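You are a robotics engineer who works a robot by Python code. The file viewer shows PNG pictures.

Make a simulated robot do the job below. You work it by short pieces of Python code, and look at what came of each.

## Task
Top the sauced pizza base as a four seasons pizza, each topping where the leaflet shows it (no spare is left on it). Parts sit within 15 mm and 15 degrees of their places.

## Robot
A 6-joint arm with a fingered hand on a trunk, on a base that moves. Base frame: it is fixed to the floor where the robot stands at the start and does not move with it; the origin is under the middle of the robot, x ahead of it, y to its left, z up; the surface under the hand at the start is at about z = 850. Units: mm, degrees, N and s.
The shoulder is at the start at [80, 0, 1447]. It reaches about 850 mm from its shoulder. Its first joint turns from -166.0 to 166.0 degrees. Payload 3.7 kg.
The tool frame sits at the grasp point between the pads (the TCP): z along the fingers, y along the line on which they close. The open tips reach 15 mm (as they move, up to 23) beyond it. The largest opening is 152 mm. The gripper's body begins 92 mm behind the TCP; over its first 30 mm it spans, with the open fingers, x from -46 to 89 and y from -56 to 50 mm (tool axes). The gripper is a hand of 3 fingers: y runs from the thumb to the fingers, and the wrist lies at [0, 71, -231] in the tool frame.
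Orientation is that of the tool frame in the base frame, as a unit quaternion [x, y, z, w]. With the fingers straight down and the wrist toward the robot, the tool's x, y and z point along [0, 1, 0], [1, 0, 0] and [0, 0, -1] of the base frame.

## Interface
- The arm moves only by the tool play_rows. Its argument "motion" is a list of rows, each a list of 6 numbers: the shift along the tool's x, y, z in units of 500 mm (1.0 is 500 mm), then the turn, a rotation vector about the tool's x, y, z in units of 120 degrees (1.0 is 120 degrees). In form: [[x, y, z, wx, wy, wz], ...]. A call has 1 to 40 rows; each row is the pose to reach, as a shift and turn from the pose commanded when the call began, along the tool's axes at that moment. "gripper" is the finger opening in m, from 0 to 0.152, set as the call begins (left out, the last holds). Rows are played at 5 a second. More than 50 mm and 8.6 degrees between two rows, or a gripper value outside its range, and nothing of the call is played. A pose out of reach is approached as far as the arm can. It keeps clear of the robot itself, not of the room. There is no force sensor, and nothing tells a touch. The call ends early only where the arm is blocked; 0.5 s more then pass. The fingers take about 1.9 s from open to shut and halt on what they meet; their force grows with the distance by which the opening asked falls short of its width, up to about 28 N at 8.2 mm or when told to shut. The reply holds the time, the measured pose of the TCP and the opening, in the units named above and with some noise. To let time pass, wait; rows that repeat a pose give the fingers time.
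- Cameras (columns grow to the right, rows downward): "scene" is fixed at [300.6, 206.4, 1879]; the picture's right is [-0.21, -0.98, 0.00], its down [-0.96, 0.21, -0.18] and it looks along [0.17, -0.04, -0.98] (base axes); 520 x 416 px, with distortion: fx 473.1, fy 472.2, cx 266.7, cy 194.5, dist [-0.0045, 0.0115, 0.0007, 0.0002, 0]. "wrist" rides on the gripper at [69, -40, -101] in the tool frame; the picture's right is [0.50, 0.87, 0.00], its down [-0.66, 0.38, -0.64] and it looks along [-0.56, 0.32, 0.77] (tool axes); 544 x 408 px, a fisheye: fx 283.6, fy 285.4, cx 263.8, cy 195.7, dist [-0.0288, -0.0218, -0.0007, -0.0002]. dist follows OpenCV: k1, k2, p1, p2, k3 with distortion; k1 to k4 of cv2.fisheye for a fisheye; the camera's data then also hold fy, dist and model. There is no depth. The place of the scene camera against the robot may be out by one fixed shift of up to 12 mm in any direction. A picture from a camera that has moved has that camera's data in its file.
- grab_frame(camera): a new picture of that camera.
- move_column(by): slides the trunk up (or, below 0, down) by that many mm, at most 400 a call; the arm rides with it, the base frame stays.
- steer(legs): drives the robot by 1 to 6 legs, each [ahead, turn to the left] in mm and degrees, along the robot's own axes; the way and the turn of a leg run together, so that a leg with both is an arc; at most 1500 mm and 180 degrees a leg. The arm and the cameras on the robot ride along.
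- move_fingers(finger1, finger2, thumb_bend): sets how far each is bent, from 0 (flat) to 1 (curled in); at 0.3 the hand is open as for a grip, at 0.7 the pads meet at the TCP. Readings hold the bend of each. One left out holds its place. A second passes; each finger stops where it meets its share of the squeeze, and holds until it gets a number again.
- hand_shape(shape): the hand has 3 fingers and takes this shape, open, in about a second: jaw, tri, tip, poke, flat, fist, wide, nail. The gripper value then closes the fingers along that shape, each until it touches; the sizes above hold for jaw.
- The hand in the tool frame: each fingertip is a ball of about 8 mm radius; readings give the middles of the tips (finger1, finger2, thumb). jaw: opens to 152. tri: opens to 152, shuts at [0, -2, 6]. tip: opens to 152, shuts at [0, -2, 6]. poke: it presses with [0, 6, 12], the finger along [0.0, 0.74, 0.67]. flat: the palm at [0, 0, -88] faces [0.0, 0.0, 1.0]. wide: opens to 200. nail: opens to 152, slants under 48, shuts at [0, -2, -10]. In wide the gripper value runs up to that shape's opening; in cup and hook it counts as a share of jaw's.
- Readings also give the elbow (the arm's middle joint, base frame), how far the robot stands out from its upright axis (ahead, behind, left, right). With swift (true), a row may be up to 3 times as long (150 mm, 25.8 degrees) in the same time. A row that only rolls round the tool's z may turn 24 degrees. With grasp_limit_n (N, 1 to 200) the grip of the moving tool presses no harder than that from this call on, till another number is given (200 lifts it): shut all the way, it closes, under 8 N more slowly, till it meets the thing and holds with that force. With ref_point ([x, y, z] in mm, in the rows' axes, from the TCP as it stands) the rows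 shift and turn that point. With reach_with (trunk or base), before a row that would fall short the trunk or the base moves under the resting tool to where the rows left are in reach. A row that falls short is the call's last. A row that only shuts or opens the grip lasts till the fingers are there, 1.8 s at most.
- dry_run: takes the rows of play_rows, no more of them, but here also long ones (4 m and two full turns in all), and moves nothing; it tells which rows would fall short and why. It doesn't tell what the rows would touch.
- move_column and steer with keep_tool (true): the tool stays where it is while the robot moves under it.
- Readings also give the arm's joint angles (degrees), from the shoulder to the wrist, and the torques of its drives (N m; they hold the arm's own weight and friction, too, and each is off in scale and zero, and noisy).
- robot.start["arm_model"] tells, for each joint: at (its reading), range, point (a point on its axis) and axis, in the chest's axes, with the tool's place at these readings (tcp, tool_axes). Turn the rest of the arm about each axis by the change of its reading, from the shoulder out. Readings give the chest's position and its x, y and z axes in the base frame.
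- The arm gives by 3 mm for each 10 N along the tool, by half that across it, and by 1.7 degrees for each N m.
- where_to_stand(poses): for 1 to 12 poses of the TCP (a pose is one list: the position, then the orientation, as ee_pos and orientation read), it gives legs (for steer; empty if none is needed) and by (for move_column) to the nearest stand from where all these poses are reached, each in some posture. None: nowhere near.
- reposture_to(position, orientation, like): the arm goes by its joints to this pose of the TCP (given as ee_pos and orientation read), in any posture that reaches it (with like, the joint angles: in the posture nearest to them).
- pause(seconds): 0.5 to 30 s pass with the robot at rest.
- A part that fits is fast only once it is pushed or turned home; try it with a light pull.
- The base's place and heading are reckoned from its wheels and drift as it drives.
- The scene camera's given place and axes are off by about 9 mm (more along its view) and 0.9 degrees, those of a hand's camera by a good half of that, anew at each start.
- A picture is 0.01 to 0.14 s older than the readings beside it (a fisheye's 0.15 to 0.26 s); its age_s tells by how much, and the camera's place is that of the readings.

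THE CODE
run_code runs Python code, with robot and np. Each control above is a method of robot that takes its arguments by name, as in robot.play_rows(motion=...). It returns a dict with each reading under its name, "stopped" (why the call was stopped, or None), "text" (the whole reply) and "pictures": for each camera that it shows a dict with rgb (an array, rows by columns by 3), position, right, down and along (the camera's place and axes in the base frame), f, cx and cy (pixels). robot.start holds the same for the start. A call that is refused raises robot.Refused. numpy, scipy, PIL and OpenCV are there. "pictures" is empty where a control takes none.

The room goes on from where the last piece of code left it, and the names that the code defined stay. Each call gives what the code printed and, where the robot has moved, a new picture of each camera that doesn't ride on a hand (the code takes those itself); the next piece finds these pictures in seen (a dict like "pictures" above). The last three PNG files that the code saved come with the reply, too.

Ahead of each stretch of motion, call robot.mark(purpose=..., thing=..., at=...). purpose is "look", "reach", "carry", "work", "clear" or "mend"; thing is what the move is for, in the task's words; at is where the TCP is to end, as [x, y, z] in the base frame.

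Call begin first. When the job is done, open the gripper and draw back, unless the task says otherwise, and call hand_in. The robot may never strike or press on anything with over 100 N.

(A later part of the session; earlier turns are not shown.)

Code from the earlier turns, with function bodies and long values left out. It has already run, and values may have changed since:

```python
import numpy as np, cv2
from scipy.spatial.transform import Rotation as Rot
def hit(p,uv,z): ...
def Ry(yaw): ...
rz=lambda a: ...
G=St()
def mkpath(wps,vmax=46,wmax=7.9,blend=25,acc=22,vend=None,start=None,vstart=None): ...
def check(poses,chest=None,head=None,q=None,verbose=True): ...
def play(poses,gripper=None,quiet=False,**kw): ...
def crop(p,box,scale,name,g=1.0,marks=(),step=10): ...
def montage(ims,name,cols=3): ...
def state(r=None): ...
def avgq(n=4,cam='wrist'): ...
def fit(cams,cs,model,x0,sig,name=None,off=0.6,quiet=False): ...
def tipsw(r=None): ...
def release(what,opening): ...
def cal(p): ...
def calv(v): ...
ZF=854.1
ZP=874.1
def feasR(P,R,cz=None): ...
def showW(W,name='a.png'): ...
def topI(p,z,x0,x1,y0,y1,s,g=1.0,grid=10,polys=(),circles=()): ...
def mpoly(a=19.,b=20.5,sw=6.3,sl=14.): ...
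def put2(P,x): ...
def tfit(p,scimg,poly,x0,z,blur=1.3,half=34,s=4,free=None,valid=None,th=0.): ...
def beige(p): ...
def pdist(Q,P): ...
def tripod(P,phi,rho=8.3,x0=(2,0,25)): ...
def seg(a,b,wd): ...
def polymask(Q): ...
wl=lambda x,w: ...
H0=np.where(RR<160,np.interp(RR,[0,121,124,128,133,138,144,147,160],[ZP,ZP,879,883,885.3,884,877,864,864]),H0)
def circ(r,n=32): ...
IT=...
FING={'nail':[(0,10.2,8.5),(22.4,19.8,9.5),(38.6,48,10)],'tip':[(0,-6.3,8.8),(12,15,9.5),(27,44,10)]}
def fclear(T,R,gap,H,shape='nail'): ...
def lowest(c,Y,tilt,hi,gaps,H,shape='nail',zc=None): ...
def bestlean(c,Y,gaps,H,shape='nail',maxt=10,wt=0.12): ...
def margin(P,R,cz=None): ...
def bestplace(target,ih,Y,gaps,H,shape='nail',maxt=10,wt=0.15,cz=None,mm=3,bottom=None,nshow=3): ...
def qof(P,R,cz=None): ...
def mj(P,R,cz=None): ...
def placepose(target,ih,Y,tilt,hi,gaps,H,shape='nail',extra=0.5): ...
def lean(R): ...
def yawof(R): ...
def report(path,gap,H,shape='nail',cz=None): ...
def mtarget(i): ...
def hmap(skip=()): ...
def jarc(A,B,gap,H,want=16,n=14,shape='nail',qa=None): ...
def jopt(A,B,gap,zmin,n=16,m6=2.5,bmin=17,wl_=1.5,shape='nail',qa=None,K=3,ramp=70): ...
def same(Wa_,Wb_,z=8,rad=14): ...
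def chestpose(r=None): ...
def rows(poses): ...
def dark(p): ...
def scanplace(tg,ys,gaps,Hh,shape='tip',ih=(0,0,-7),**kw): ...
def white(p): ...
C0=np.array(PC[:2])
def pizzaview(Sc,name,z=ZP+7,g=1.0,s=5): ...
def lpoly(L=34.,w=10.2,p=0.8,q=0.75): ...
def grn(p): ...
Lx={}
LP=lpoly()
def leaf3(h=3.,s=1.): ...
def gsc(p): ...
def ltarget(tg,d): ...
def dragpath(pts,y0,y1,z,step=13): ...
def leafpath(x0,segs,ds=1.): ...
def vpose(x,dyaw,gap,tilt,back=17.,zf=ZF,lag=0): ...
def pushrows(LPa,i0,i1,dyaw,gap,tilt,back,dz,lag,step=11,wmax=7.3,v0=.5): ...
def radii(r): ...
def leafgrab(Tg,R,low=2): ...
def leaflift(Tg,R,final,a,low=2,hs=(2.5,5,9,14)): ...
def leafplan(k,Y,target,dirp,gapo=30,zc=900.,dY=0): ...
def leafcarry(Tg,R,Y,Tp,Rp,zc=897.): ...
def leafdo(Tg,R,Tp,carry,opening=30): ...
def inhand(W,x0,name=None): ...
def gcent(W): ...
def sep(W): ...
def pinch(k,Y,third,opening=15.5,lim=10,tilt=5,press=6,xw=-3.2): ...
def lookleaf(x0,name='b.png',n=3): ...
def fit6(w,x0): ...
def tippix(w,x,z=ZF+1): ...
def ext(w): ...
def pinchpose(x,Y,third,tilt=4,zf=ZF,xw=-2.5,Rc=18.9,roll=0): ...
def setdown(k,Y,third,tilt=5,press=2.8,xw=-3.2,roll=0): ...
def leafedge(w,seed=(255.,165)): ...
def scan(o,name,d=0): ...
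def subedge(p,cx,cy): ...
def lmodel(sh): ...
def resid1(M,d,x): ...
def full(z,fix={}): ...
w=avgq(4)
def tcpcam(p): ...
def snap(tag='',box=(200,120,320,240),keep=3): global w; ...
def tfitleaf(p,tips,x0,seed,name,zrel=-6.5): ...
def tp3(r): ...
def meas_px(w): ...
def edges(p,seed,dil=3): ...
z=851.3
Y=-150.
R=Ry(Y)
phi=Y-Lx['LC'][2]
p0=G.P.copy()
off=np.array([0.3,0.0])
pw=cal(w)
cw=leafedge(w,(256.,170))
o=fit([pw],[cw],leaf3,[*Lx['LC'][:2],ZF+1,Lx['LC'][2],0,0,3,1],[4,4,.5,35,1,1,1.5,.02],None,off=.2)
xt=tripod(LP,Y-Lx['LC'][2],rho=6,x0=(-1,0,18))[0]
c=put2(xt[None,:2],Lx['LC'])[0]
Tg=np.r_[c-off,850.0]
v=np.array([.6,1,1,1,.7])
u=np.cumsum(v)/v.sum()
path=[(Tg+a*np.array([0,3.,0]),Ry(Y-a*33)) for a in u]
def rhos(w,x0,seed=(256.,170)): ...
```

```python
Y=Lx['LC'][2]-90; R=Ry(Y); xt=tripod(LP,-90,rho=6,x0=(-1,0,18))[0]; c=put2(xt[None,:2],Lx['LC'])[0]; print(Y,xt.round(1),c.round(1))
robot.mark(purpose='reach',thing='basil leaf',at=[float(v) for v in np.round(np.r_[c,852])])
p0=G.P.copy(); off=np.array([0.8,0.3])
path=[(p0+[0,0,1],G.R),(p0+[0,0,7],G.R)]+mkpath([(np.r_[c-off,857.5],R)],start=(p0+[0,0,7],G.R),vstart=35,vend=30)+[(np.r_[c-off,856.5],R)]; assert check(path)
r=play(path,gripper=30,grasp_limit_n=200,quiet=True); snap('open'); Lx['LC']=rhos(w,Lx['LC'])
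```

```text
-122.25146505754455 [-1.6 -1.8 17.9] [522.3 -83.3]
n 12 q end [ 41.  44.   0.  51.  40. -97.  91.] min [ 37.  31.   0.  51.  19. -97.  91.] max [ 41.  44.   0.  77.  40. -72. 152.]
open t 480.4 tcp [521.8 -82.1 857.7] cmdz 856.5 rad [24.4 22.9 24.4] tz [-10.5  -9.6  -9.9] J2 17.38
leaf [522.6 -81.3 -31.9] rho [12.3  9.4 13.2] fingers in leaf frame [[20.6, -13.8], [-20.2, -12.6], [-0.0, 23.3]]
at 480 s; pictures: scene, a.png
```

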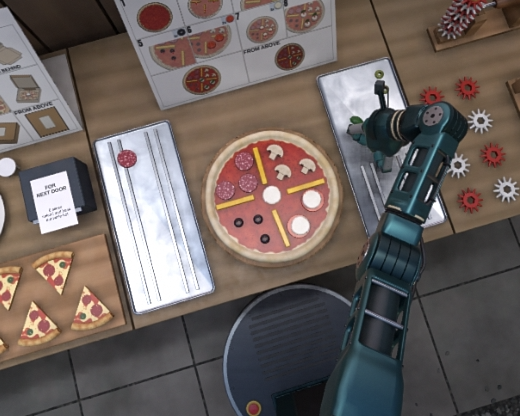

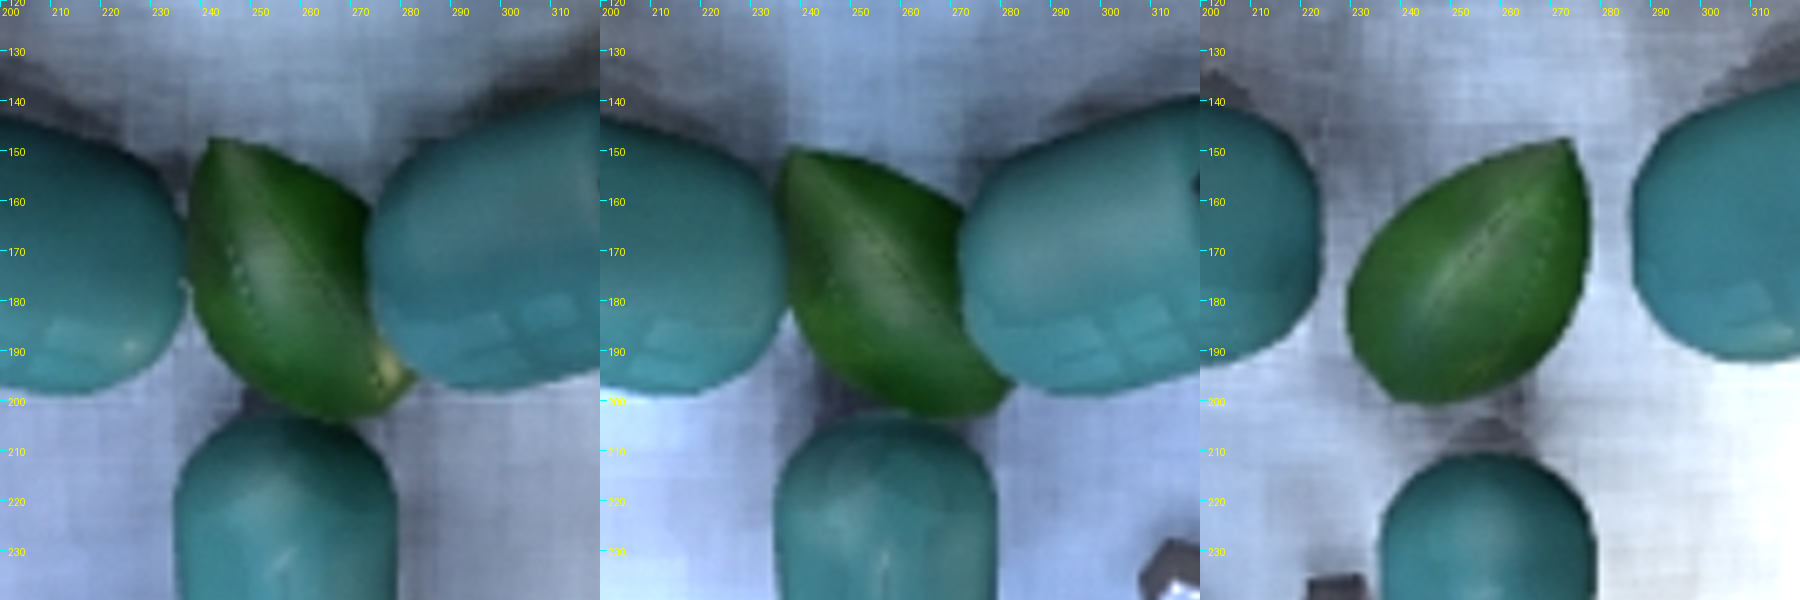

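```python
def grab(): return robot.grab_frame(camera='wrist')['pictures']['wrist']
Tg=np.r_[G.P[:2]+[-1.9,0.2],849.6]
IT['LC']=(LP,Lx['LC'],ZF+4); H=hmap(('LC',))
ih=np.r_[(rz(-Y)@np.r_[Lx['LC'][:2]-(Tg[:2]+off),0])[:2],0]; Yp=-55-90
Tp,Rp=placepose(np.array(C0[:2],float),ih,Yp,0,0,(17,30),H,extra=3.0); print(Tp.round(1),feasR(Tp,Rp))
carry=leafcarry(Tg,R,Y,Tp,Rp); assert check(carry)
def tryleaf(Tg,R,Tp,carry,lim=5,g=0,hs=(1.5,3,5,11,19),pre=(3,),go=True):
    fr=[]
    robot.mark(purpose='reach',thing='basil leaf',at=[float(v) for v in np.round(Tg)])
    r=play([(Tg+[0,0,h],R) for h in pre]+[(Tg,R)],quiet=True); q=r['joint torques'][1]
    r=play([(Tg,R)]*2,gripper=g,grasp_limit_n=lim,quiet=True); a=radii(r); ta=r['time']; za=np.array(r['fingertips'])[:,2]; fr.append(grab())
    robot.mark(purpose='carry',thing='basil leaf',at=[float(v) for v in np.round(Tp)])
    r=play([(Tg+[0,0,h],R) for h in hs],quiet=True); b=radii(r); tb=r['time']; zb=np.array(r['fingertips'])[:,2]; fr.append(grab())
    ok=b.min()>10.5 and b.mean()>14; d=None
    if ok and go:
        r=play(carry,quiet=True); d=radii(r); fr.append(grab()); ok=d.min()>9 and d.mean()>13
        if ok: release('basil leaf',30)
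    print('J2',q,'shut',ta,a.round(1),za,'lift',tb,b.round(1),zb,'end',G.last['time'],d,ok)
    montage([crop(f,(200,110,320,230),5,None,2.2) for f in fr],'a.png',3); return ok,fr
ok,fr=tryleaf(Tg,R,Tp,carry)
```

```text
T [454.4 167.5 883.4] cl [3. 3. 3.]
[454.4 167.5 883.4]  22(J6)
n 9 q end [ 12.  13.   0. 113.  25. -93. 148.] min [  12.   13.    0.   64.   25. -104.   99.] max [ 40.  40.   0. 113.  41. -93. 148.]
J2 16.28 shut 482.2 [14.6 17.  17.7] [-10.4 -10.2 -10.1] lift 483.7 [ 4.4 11.5 11.9] [ -9.8 -10.1 -10.1] end 483.7 None False
at 484 s; pictures: scene, a.png
```

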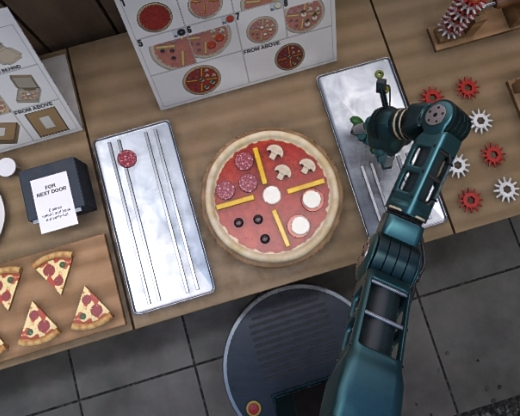

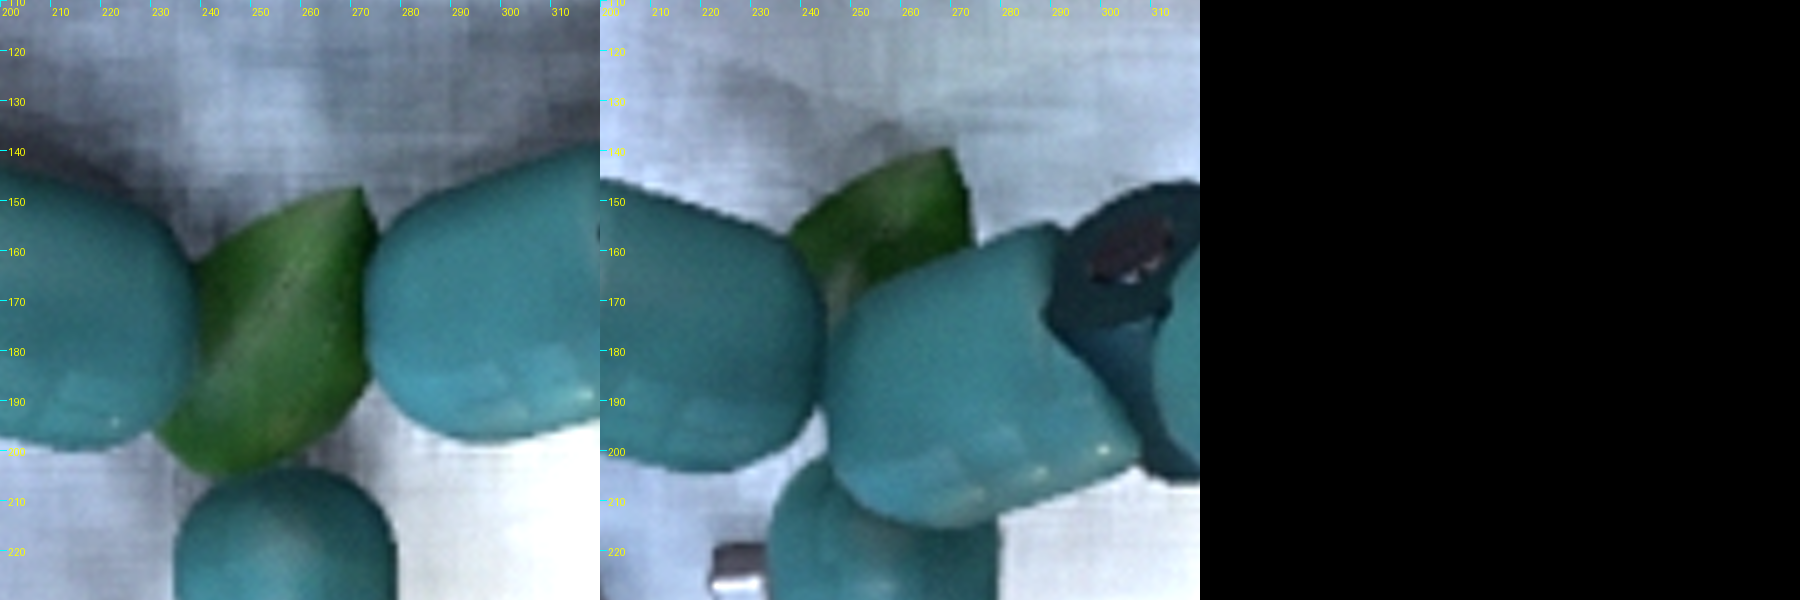

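```python
Y=Lx['LC'][2]-118; T,R=pinchpose(Lx['LC'],Y,-60,tilt=5,xw=-3.2); print(Y,T.round(1),feasR(T,R))
robot.mark(purpose='mend',thing='basil leaf',at=[float(v) for v in np.round(T)])
path=mkpath([(T+[-0.3,0,8],R)],vstart=30,vend=25)+[(T+[-0.3,0,6],R)]; assert check(path)
r=play(path,gripper=26,grasp_limit_n=200,quiet=True); G.last=robot.pause(seconds=0.5); snap('open',box=(200,110,320,230)); Lx['LC']=rhos(w,Lx['LC'],seed=(255.,155))
```

```text
-149.86001926271356 [511.  -74.5 852.7]  27(J6)
n 6 q end [ 40.  38.   0.  65.  35. -89. 121.] min [ 40.  38.   0.  57.  35. -98.  98.] max [ 41.  43.   0.  66.  40. -89. 121.]
open t 485.9 tcp [511.5 -73.4 861.3] cmdz 858.7 rad [20.4 20.8 20.8] tz [-9.8 -9.4 -8.3] J2 16.44
leaf [519.9 -82.1 -29.1] rho [ 3.7 14.8 11.4] fingers in leaf frame [[-0.1, -13.7], [-31.4, 3.6], [-0.0, 21.4]]
at 486 s; pictures: scene, a.png
```

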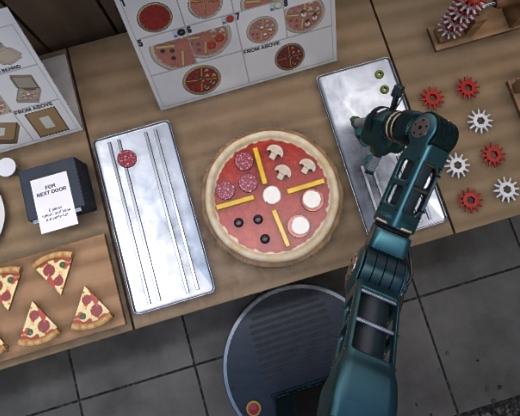

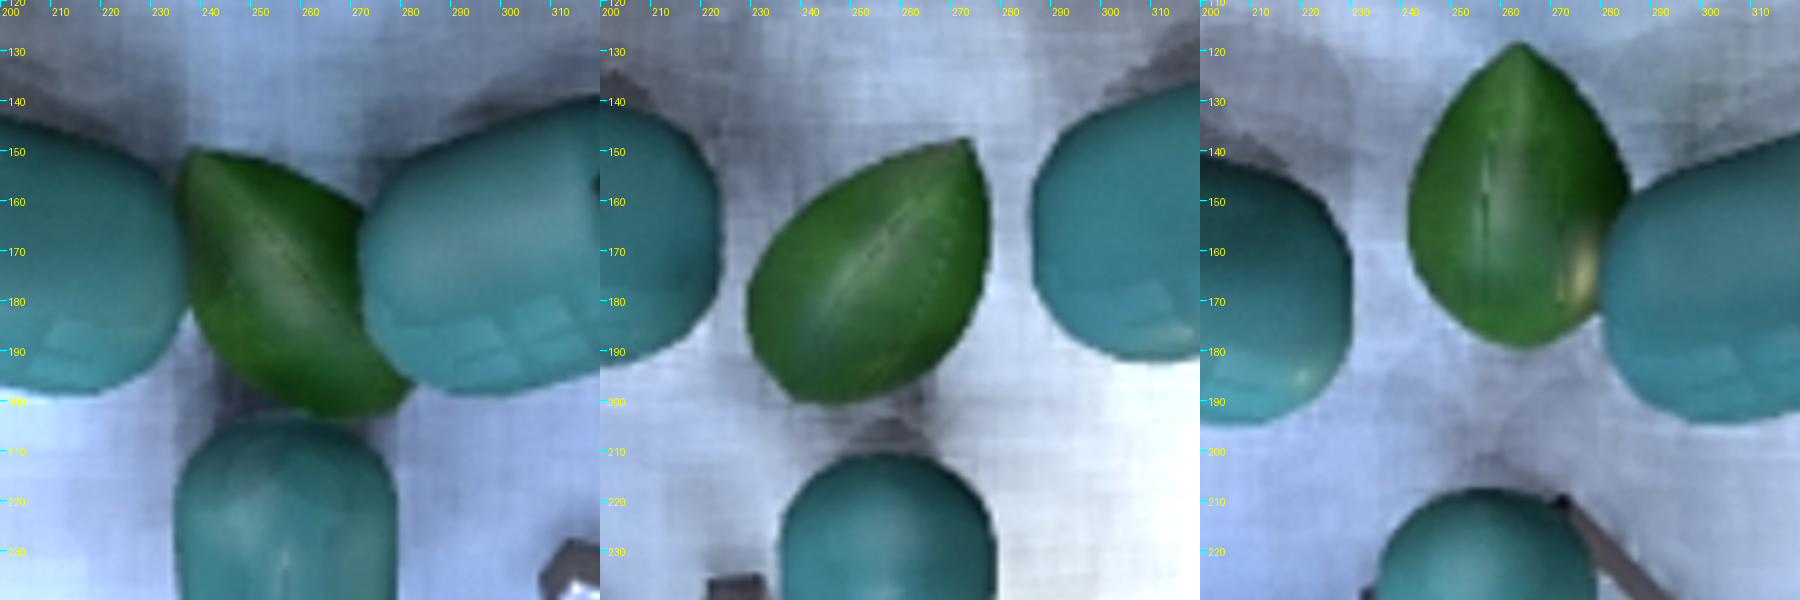

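```python
w=avgq(6)
from PIL import Image
Image.fromarray(np.clip(w['rgb'],0,255).astype(np.uint8)).resize((1088,816),Image.LANCZOS).save('b.png')
montage([crop(w,(170,80,350,260),6,None,2.2)],'a.png',1)
S=avgq(4,'scene')
Image.fromarray(np.clip(S['rgb'],0,255).astype(np.uint8)).resize((1300,1040),Image.LANCZOS).save('c.png')
print(robot.start['text'][:3000])
```

```text
time: 0.0
ee_pos: [518.9, -133.2, 922.4]
orientation: [0.707, 0.707, 0.0, 0.0]
finger_gap: 152.0
shape: jaw
bend: [0.3, 0.3, 0.3]
fingertips: [[73.0, 42.5, 5.8], [-72.8, 42.0, 5.4], [0.3, -83.4, 5.9]]
joint angles: [14.7, 48.8, 0.0, 27.7, -10.4, -115.2, -15.9]
joint torques: [-0.85, 17.85, 2.93, 4.7, -0.02, -1.07, -0.02]
elbow: [351.3, -71.6, 1251.4]
trunk travel left (down, up): [-807.0, 33.0]
robot x, y, heading: [-2.5, 0.2, 0.0]
stands out: [646.0, 268.0, 304.0, 304.0]
chest position: [0.5, -0.1, 1447.7]
chest axes: [[1.0, 0.0, 0.0], [0.0, 1.0, 0.0], [0.0, 0.0, 1.0]]
at 486 s; pictures: b.png, a.png, c.png
```

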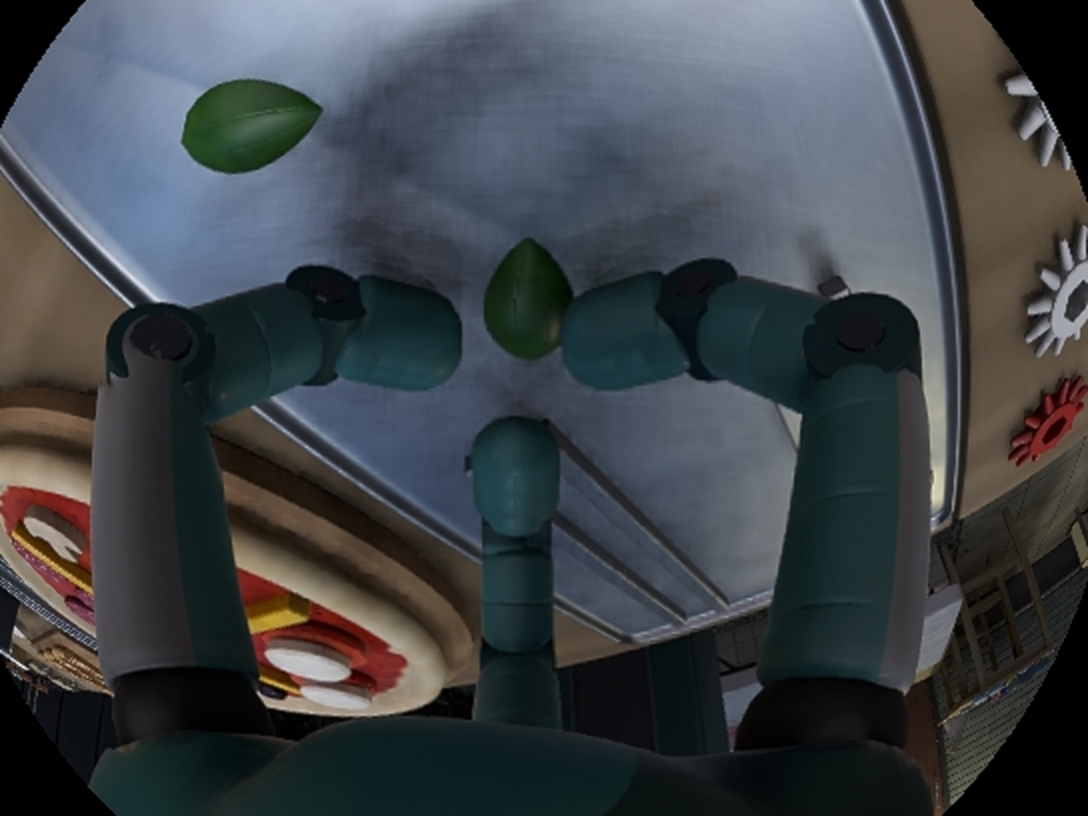

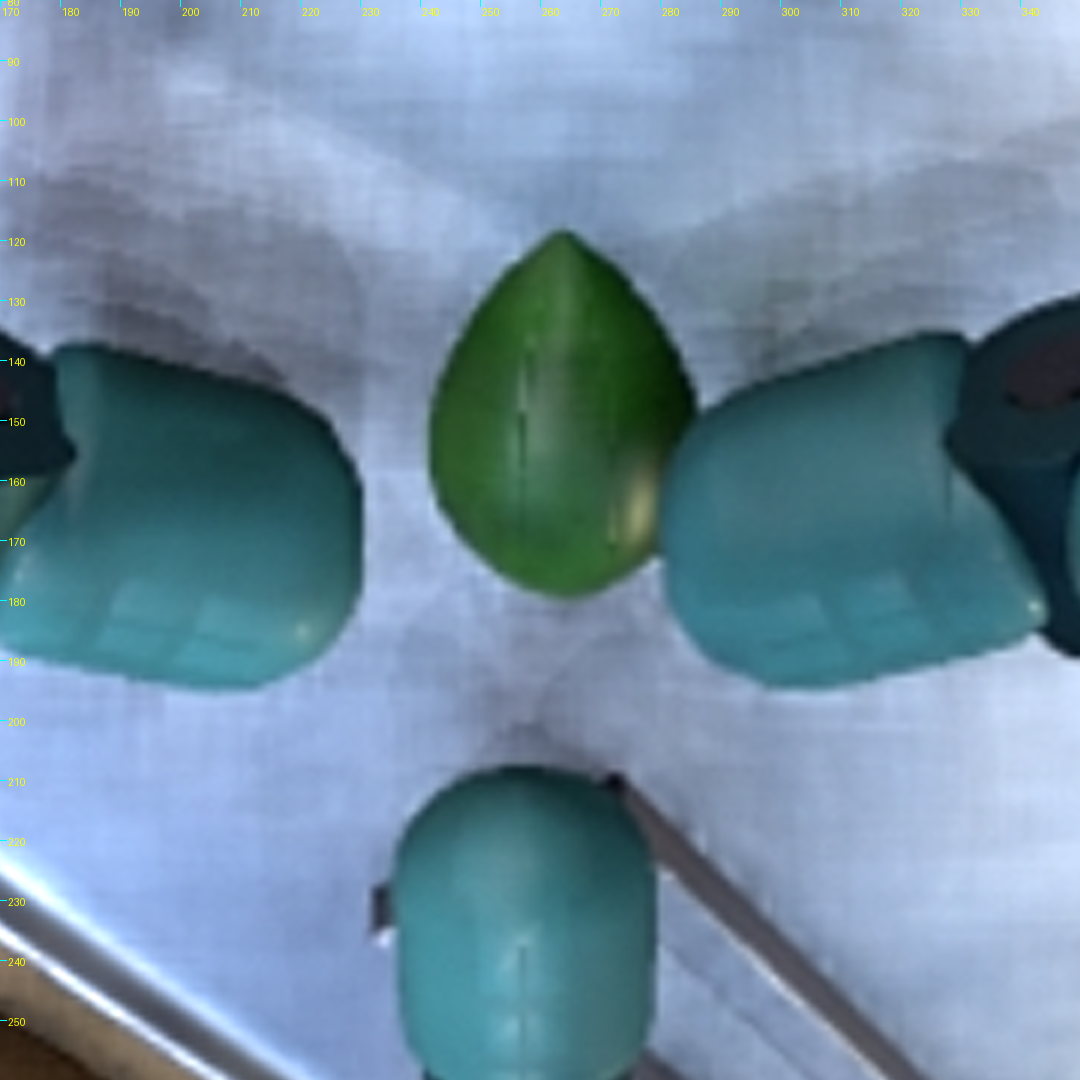

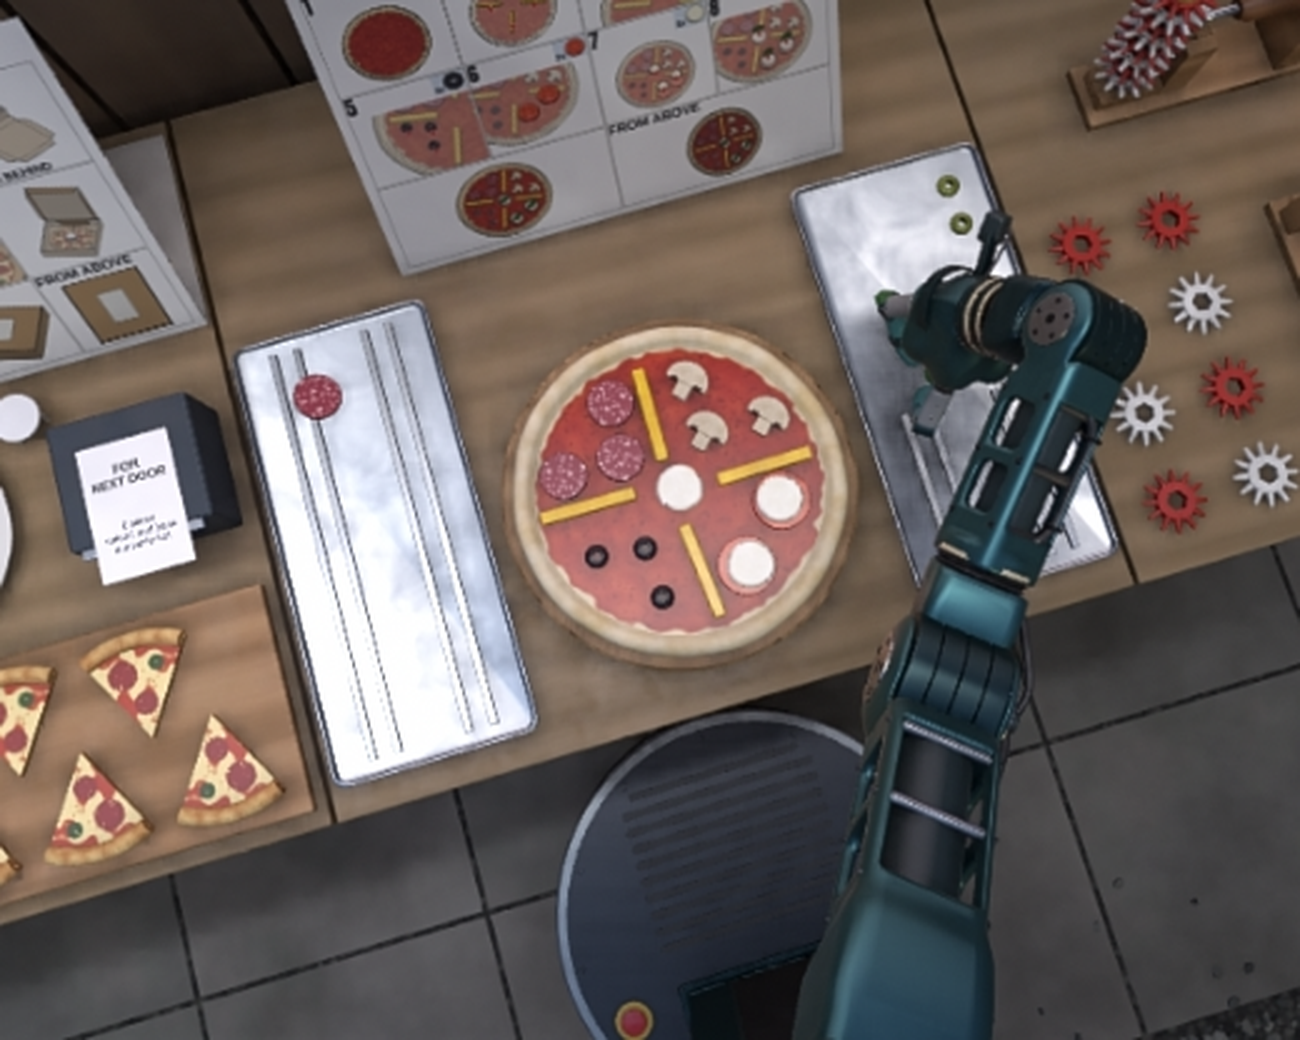

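```python
montage([crop(w,(0,40,140,180),7,None,1.6)],'a.png',1)
montage([crop(w,(400,0,520,140),7,None,1.6)],'b.png',1)
```

```text
at 486 s; pictures: a.png, b.png
```

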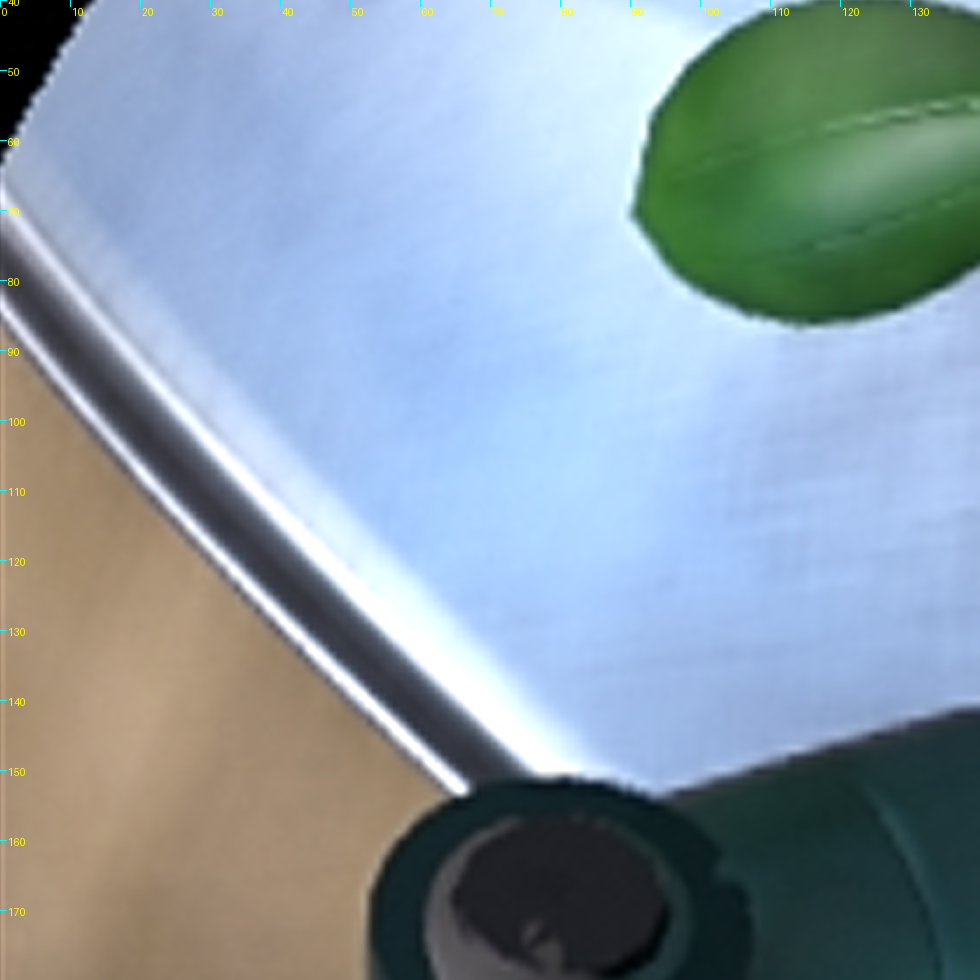

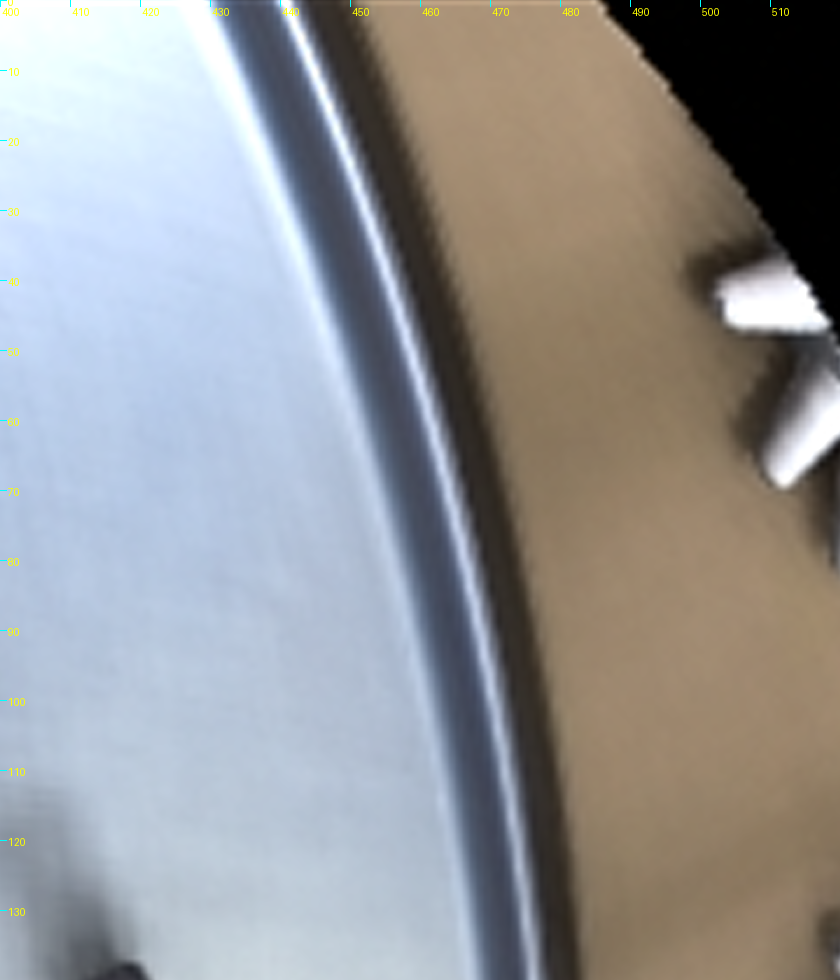

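```python
i=int(530-250)
print([(y,round(H0[i,y+220]-ZF,1)) for y in range(-14,8)])
i=int(450-250)
print([(y,round(H0[i,y+220]-ZF,1)) for y in range(-70,-8,2)])
pw=cal(w); print(pw['position'])
for nm,uv in [('fillet start',(44,107)),('white',(40,109)),('dark in',(37,110.5)),('dark out',(33,114)),('outer',(31,116))]:
    print(nm,[hit(pw,np.array(uv,float),z).round(1) for z in (ZF,ZF+5,ZF+10)])
print(FING)
montage([crop(w,(80,25,170,100),11,None,2.2)],'a.png',1)
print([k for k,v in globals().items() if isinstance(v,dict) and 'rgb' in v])
```

```text
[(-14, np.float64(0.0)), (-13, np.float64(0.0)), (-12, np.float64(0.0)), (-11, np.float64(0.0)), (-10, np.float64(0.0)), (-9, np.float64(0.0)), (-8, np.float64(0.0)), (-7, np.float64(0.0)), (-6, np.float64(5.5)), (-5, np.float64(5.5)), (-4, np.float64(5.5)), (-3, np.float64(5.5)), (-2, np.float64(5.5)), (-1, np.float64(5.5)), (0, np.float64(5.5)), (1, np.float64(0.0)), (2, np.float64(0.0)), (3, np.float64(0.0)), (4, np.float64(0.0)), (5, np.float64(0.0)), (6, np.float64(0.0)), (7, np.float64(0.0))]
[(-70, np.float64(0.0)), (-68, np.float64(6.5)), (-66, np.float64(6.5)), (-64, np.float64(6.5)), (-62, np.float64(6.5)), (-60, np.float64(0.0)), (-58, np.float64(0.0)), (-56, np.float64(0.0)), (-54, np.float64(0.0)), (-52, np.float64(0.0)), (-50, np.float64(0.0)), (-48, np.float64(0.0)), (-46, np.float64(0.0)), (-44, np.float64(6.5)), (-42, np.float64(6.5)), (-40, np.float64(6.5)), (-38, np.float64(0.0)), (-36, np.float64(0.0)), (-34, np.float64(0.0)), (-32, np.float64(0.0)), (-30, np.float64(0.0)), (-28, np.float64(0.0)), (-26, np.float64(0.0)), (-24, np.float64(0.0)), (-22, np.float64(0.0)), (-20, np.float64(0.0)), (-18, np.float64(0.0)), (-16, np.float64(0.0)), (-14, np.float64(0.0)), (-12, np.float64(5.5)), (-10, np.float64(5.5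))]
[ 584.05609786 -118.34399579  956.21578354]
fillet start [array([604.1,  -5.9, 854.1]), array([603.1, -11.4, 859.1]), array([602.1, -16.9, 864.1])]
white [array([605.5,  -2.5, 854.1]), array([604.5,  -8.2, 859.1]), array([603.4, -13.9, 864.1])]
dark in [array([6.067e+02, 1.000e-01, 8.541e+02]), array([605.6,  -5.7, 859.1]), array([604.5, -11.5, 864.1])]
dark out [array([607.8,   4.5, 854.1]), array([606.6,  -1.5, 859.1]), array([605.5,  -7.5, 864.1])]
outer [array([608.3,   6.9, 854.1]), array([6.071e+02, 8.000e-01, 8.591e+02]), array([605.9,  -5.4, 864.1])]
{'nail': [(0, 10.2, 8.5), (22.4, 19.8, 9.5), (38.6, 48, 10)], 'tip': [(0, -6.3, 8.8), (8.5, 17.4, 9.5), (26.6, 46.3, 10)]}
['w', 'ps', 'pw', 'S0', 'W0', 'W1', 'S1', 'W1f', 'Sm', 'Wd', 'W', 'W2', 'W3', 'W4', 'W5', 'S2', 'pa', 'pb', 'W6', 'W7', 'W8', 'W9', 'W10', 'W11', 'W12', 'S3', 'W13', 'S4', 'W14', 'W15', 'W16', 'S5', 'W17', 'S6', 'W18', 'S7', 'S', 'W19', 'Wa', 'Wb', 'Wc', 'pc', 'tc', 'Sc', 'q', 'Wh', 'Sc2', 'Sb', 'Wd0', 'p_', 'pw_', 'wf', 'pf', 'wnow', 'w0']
at 486 s; pictures: a.png
```

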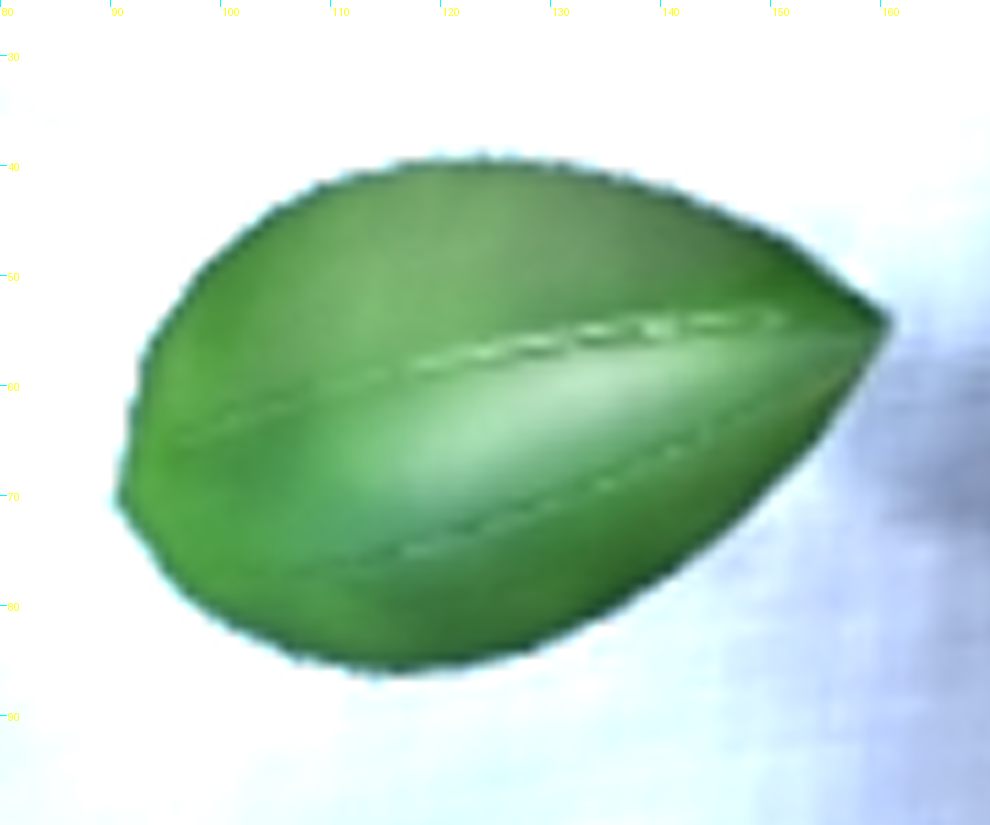

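```python
o=rhos(w,Lx['LC'],seed=(263.,150)); print(Lx['LC'])
for tilt in (5,10,15,20):
    T,R_=pinchpose(o,o[2]-120,-60,tilt=tilt,xw=-2.5,roll=2.5)
    print(tilt,T.round(1),feasR(T,R_))
    for Yp in (-175,-170,-165):
        Tp,Rp=pinchpose(np.r_[C0[:2],Yp+120],Yp,-60,tilt=tilt,xw=-3.2,zf=ZP+11,roll=2.5)
        print('   ',Yp,Tp.round(1),feasR(Tp,Rp))
```

```text
leaf [519.9 -82.1 -29.2] rho [ 3.7 14.7 11.3] fingers in leaf frame [[-0.0, -13.7], [-31.4, 3.5], [-0.0, 21.4]]
[519.87317242 -82.12325757 -29.05468792]
5 [508.9 -75.5 852.7]  27(J6)
    -175 [449.7 179.6 883.7]  -5(J7)
    -170 [448.8 179.  883.7]  -1(J7)
    -165 [447.9 178.2 883.7]   4(J7)
10 [508.2 -75.2 853.6]  26(J6)
    -175 [449.3 180.2 884.6]  -6(J7)
    -170 [448.3 179.5 884.6]  -1(J7)
    -165 [447.3 178.7 884.6]   3(J7)
15 [507.6 -74.9 854.6]  26(J6)
    -175 [448.9 180.8 885.6]  -7(J7)
    -170 [447.8 180.  885.6]  -2(J7)
    -165 [446.8 179.1 885.6]   2(J7)
20 [507.1 -74.7 855.6]   far  
    -175 [448.5 181.2 886.6]  -7(J7)
    -170 [447.4 180.4 886.6]  -3(J7)
    -165 [446.4 179.5 886.6]   1(J7)
at 486 s; pictures: none, as the robot has not moved
```

```python
Lx['LC']=o
for tilt in (5,10,12,15):
    T,R_=pinchpose(o,o[2]-120,-60,tilt=tilt,xw=-2.5,roll=2.5)
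    print(tilt,T.round(1),[mj(T+[0,0,h],R_,cz) for cz in (None,1280) for h in (-3,20)])
print(G.log[-1][0],[ (round(l[0],1),l[1].round(1).tolist(),l[5]) for l in G.log[-8:]])
```

```text
5 [508.9 -75.5 852.7] ['J6  27 b49', 'J6  23 b53', 'J6  22 b55', 'J6  19 b58']
10 [508.2 -75.2 853.6] ['J6  26 b41', 'J6  22 b45', 'J6  21 b47', 'J6  17 b51']
12 [508.  -75.1 854. ] ['J6  26 b37', 'J6  22 b42', 'J6  21 b44', 'J6  17 b47']
15 [507.6 -74.9 854.6] ['J6  27 b29', 'J6  22 b35', 'J6  21 b38', 'J6  17 b42']
485.4 [(473.4, [522.7, -83.1, 850.0], [[20.9, 11.5, -9.9], [-20.6, 11.5, -9.6], [-0.6, -24.6, -10.5]]), (475.5, [522.7, -83.1, 850.0], [[15.4, 8.9, -9.9], [-13.1, 7.9, -10.9], [-0.5, -17.6, -10.2]]), (477.0, [522.7, -80.1, 850.0], [[15.4, 8.9, -9.9], [-14.3, 7.9, -11.3], [-0.5, -17.6, -10.2]]), (480.4, [521.5, -83.6, 856.5], [[21.0, 12.5, -10.5], [-19.8, 11.6, -9.6], [0.1, -24.4, -9.9]]), (481.3, [519.6, -83.4, 849.6], [[20.6, 11.7, -8.9], [-19.8, 11.6, -9.6], [0.0, -22.8, -10.4]]), (482.2, [519.6, -83.4, 849.6], [[12.4, 7.8, -10.4], [-14.9, 8.2, -10.2], [-0.3, -17.7, -10.1]]), (483.7, [519.6, -83.4, 868.6], [[4.1, 1.6, -9.8], [-9.8, 6.1, -10.1], [-0.2, -11.9, -10.1]]), (485.4, [510.7, -74.5, 858.7], [[18.0, 9.5, -9.8], [-17.8, 10.7, -9.4], [0.2, -20.8, -8.3]])]
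at 486 s; pictures: none, as the robot has not moved
```

```python
Y=Lx['LC'][2]-120
T,R=pinchpose(Lx['LC'],Y,-60,tilt=15,xw=-2.5,Rc=17.5,roll=1.0); T=T+[-0.3,-0.7,0]; Tg=T-[0,0,2.4]
q0=G.last['joint torques'][1]
path=mkpath([(T+[0,0,6],R)],vstart=30,vend=30)+[(T+[0,0,2],R),(T-[0,0,0.8],R),(Tg,R)]; assert check(path)
robot.mark(purpose='reach',thing='basil leaf',at=[float(v) for v in np.round(T)])
r=play(path,gripper=27); state(); print(tipsw().round(1),q0,r['joint torques'][1])
snap('down',keep=1); o=rhos(w,Lx['LC'],seed=(256.,165))
```

```text
n 5 q end [ 40.  48.   0.  43.  35. -88. 119.] min [ 40.  42.   0.  43.  35. -90. 119.] max [ 40.  48.   0.  57.  35. -88. 121.]
t 487.0 pos [507.3 -75.2 855.4] err [-0.5  0.9  3.4] [ 0.06 -0.1  -0.38] gap 26.0 stopped None
tips [[18.0, 11.3, -11.0], [-17.8, 10.7, -9.4], [0.2, -22.0, -9.5]] bend [0.7, 0.69, 0.55] tq [0.14, 16.04, 3.37, 4.84, 0.36, -0.09, -0.04] gap 26.0
[[508.8 -97.8 863.1]
 [491.6 -67.1 869.8]
 [528.1 -65.3 862.1]] 16.44 16.04
down t 487.0 tcp [508.7 -76.1 856. ] cmdz 852.0 rad [21.3 20.8 22. ] tz [-11.   -9.4  -9.5] J2 16.04
leaf [520.1 -82.8 -28.9] rho [ 8.5 13.9  9.1] fingers in leaf frame [[-1.0, -18.6], [-30.9, -0.2], [0.1, 19.1]]
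at 487 s; pictures: scene, a.png
```

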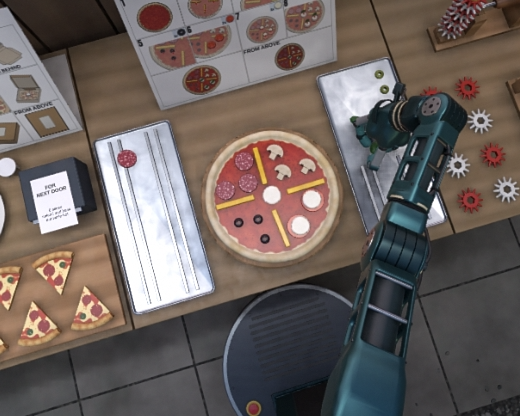

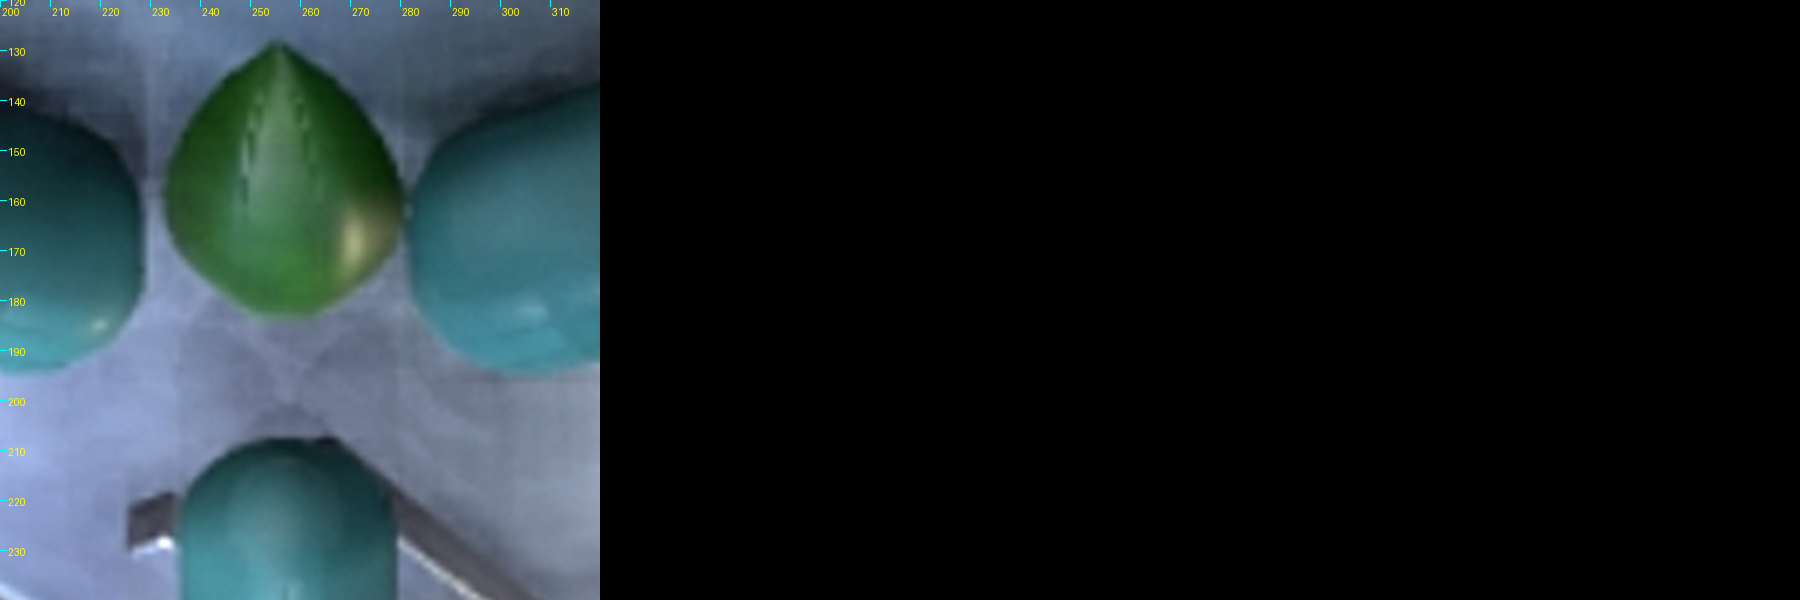

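```python
def pairtry(Tg,R,Tp,carry,g=15,lim=4,hs=(1.5,3,4.5,7,11,16),go=True,nclose=1):
    fr=[]
    robot.mark(purpose='reach',thing='basil leaf',at=[float(v) for v in np.round(Tg)])
    r=play([(Tg,R)]*nclose,gripper=g,grasp_limit_n=lim,quiet=True); ra=r; fr.append(grab())
    robot.mark(purpose='carry',thing='basil leaf',at=[float(v) for v in np.round(Tp)])
    r=play([(Tg+[0,0,h],R) for h in hs],quiet=True); rb=r; fr.append(grab())
    c0,c1=gcent(fr[0]),gcent(fr[1]); ok=abs(c1[1]-c0[1])<6 and abs(c1[0]-c0[0])<8 and c1[3]>0.6*c0[3]
    if ok and go:
        r=play(carry,quiet=True); fr.append(grab()); c2=gcent(fr[2]); print('end',r['time'],radii(r).round(1),c2.round(1),r['ee_pos'])
    print('shut',ra['time'],radii(ra).round(1),np.array(ra['fingertips'])[:,2],c0.round(1)); print('lift',rb['time'],radii(rb).round(1),np.array(rb['fingertips'])[:,2],c1.round(1),ok)
    montage([crop(f,(200,105,320,225),5,None,2.2) for f in fr],'a.png',3); return ok,fr
Yp=-165.5
Tp,Rp=pinchpose(np.r_[C0[:2],Yp+120],Yp,-60,tilt=15,xw=-2.8,Rc=16.5,zf=ZP+9.5,roll=1.0)
def pcarry(Tg,R,Tp,Rp,h=16,zc=899.):
    d=Tp[:2]-Tg[:2]; u=d/np.linalg.norm(d); rv=Rot.from_matrix(Rp@R.T).as_rotvec()
    return mkpath([(np.r_[Tg[:2]+0.25*d,zc],Rot.from_rotvec(.25*rv).as_matrix()@R),(np.r_[Tp[:2]-12*u,zc],Rp),(Tp+[0,0,4],Rp)],blend=14,vstart=22,acc=22,vend=12,start=(Tg+[0,0,h],R))+[(Tp,Rp)]
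carry=pcarry(Tg,R,Tp,Rp); assert check(carry)
H=hmap(skip=('LA','LB','LC')); print([fclear(p,r_,16,H)[0].min().round(0) for p,r_ in carry])
ok,fr=pairtry(Tg,R,Tp,carry,g=15,lim=4)
```

```text
n 9 q end [ 14.  17.   0. 108.  23. -96. 170.] min [  14.   17.    0.   57.   23. -101.  126.] max [ 39.  44.   0. 108.  35. -94. 170.]
[np.float64(22.0), np.float64(38.0), np.float64(21.0), np.float64(15.0), np.float64(17.0), np.float64(17.0), np.float64(12.0), np.float64(5.0), np.float64(1.0)]
shut 487.7 [17.3 15.  17.6] [-11.5 -10.9 -10.9] [ 256.8  161.9  137.  1681. ]
lift 489.3 [14.7 16.2 16. ] [ -9.8  -9.9 -10.1] [ 261.8  145.1  121.  1508. ] False
at 489 s; pictures: scene, a.png
```

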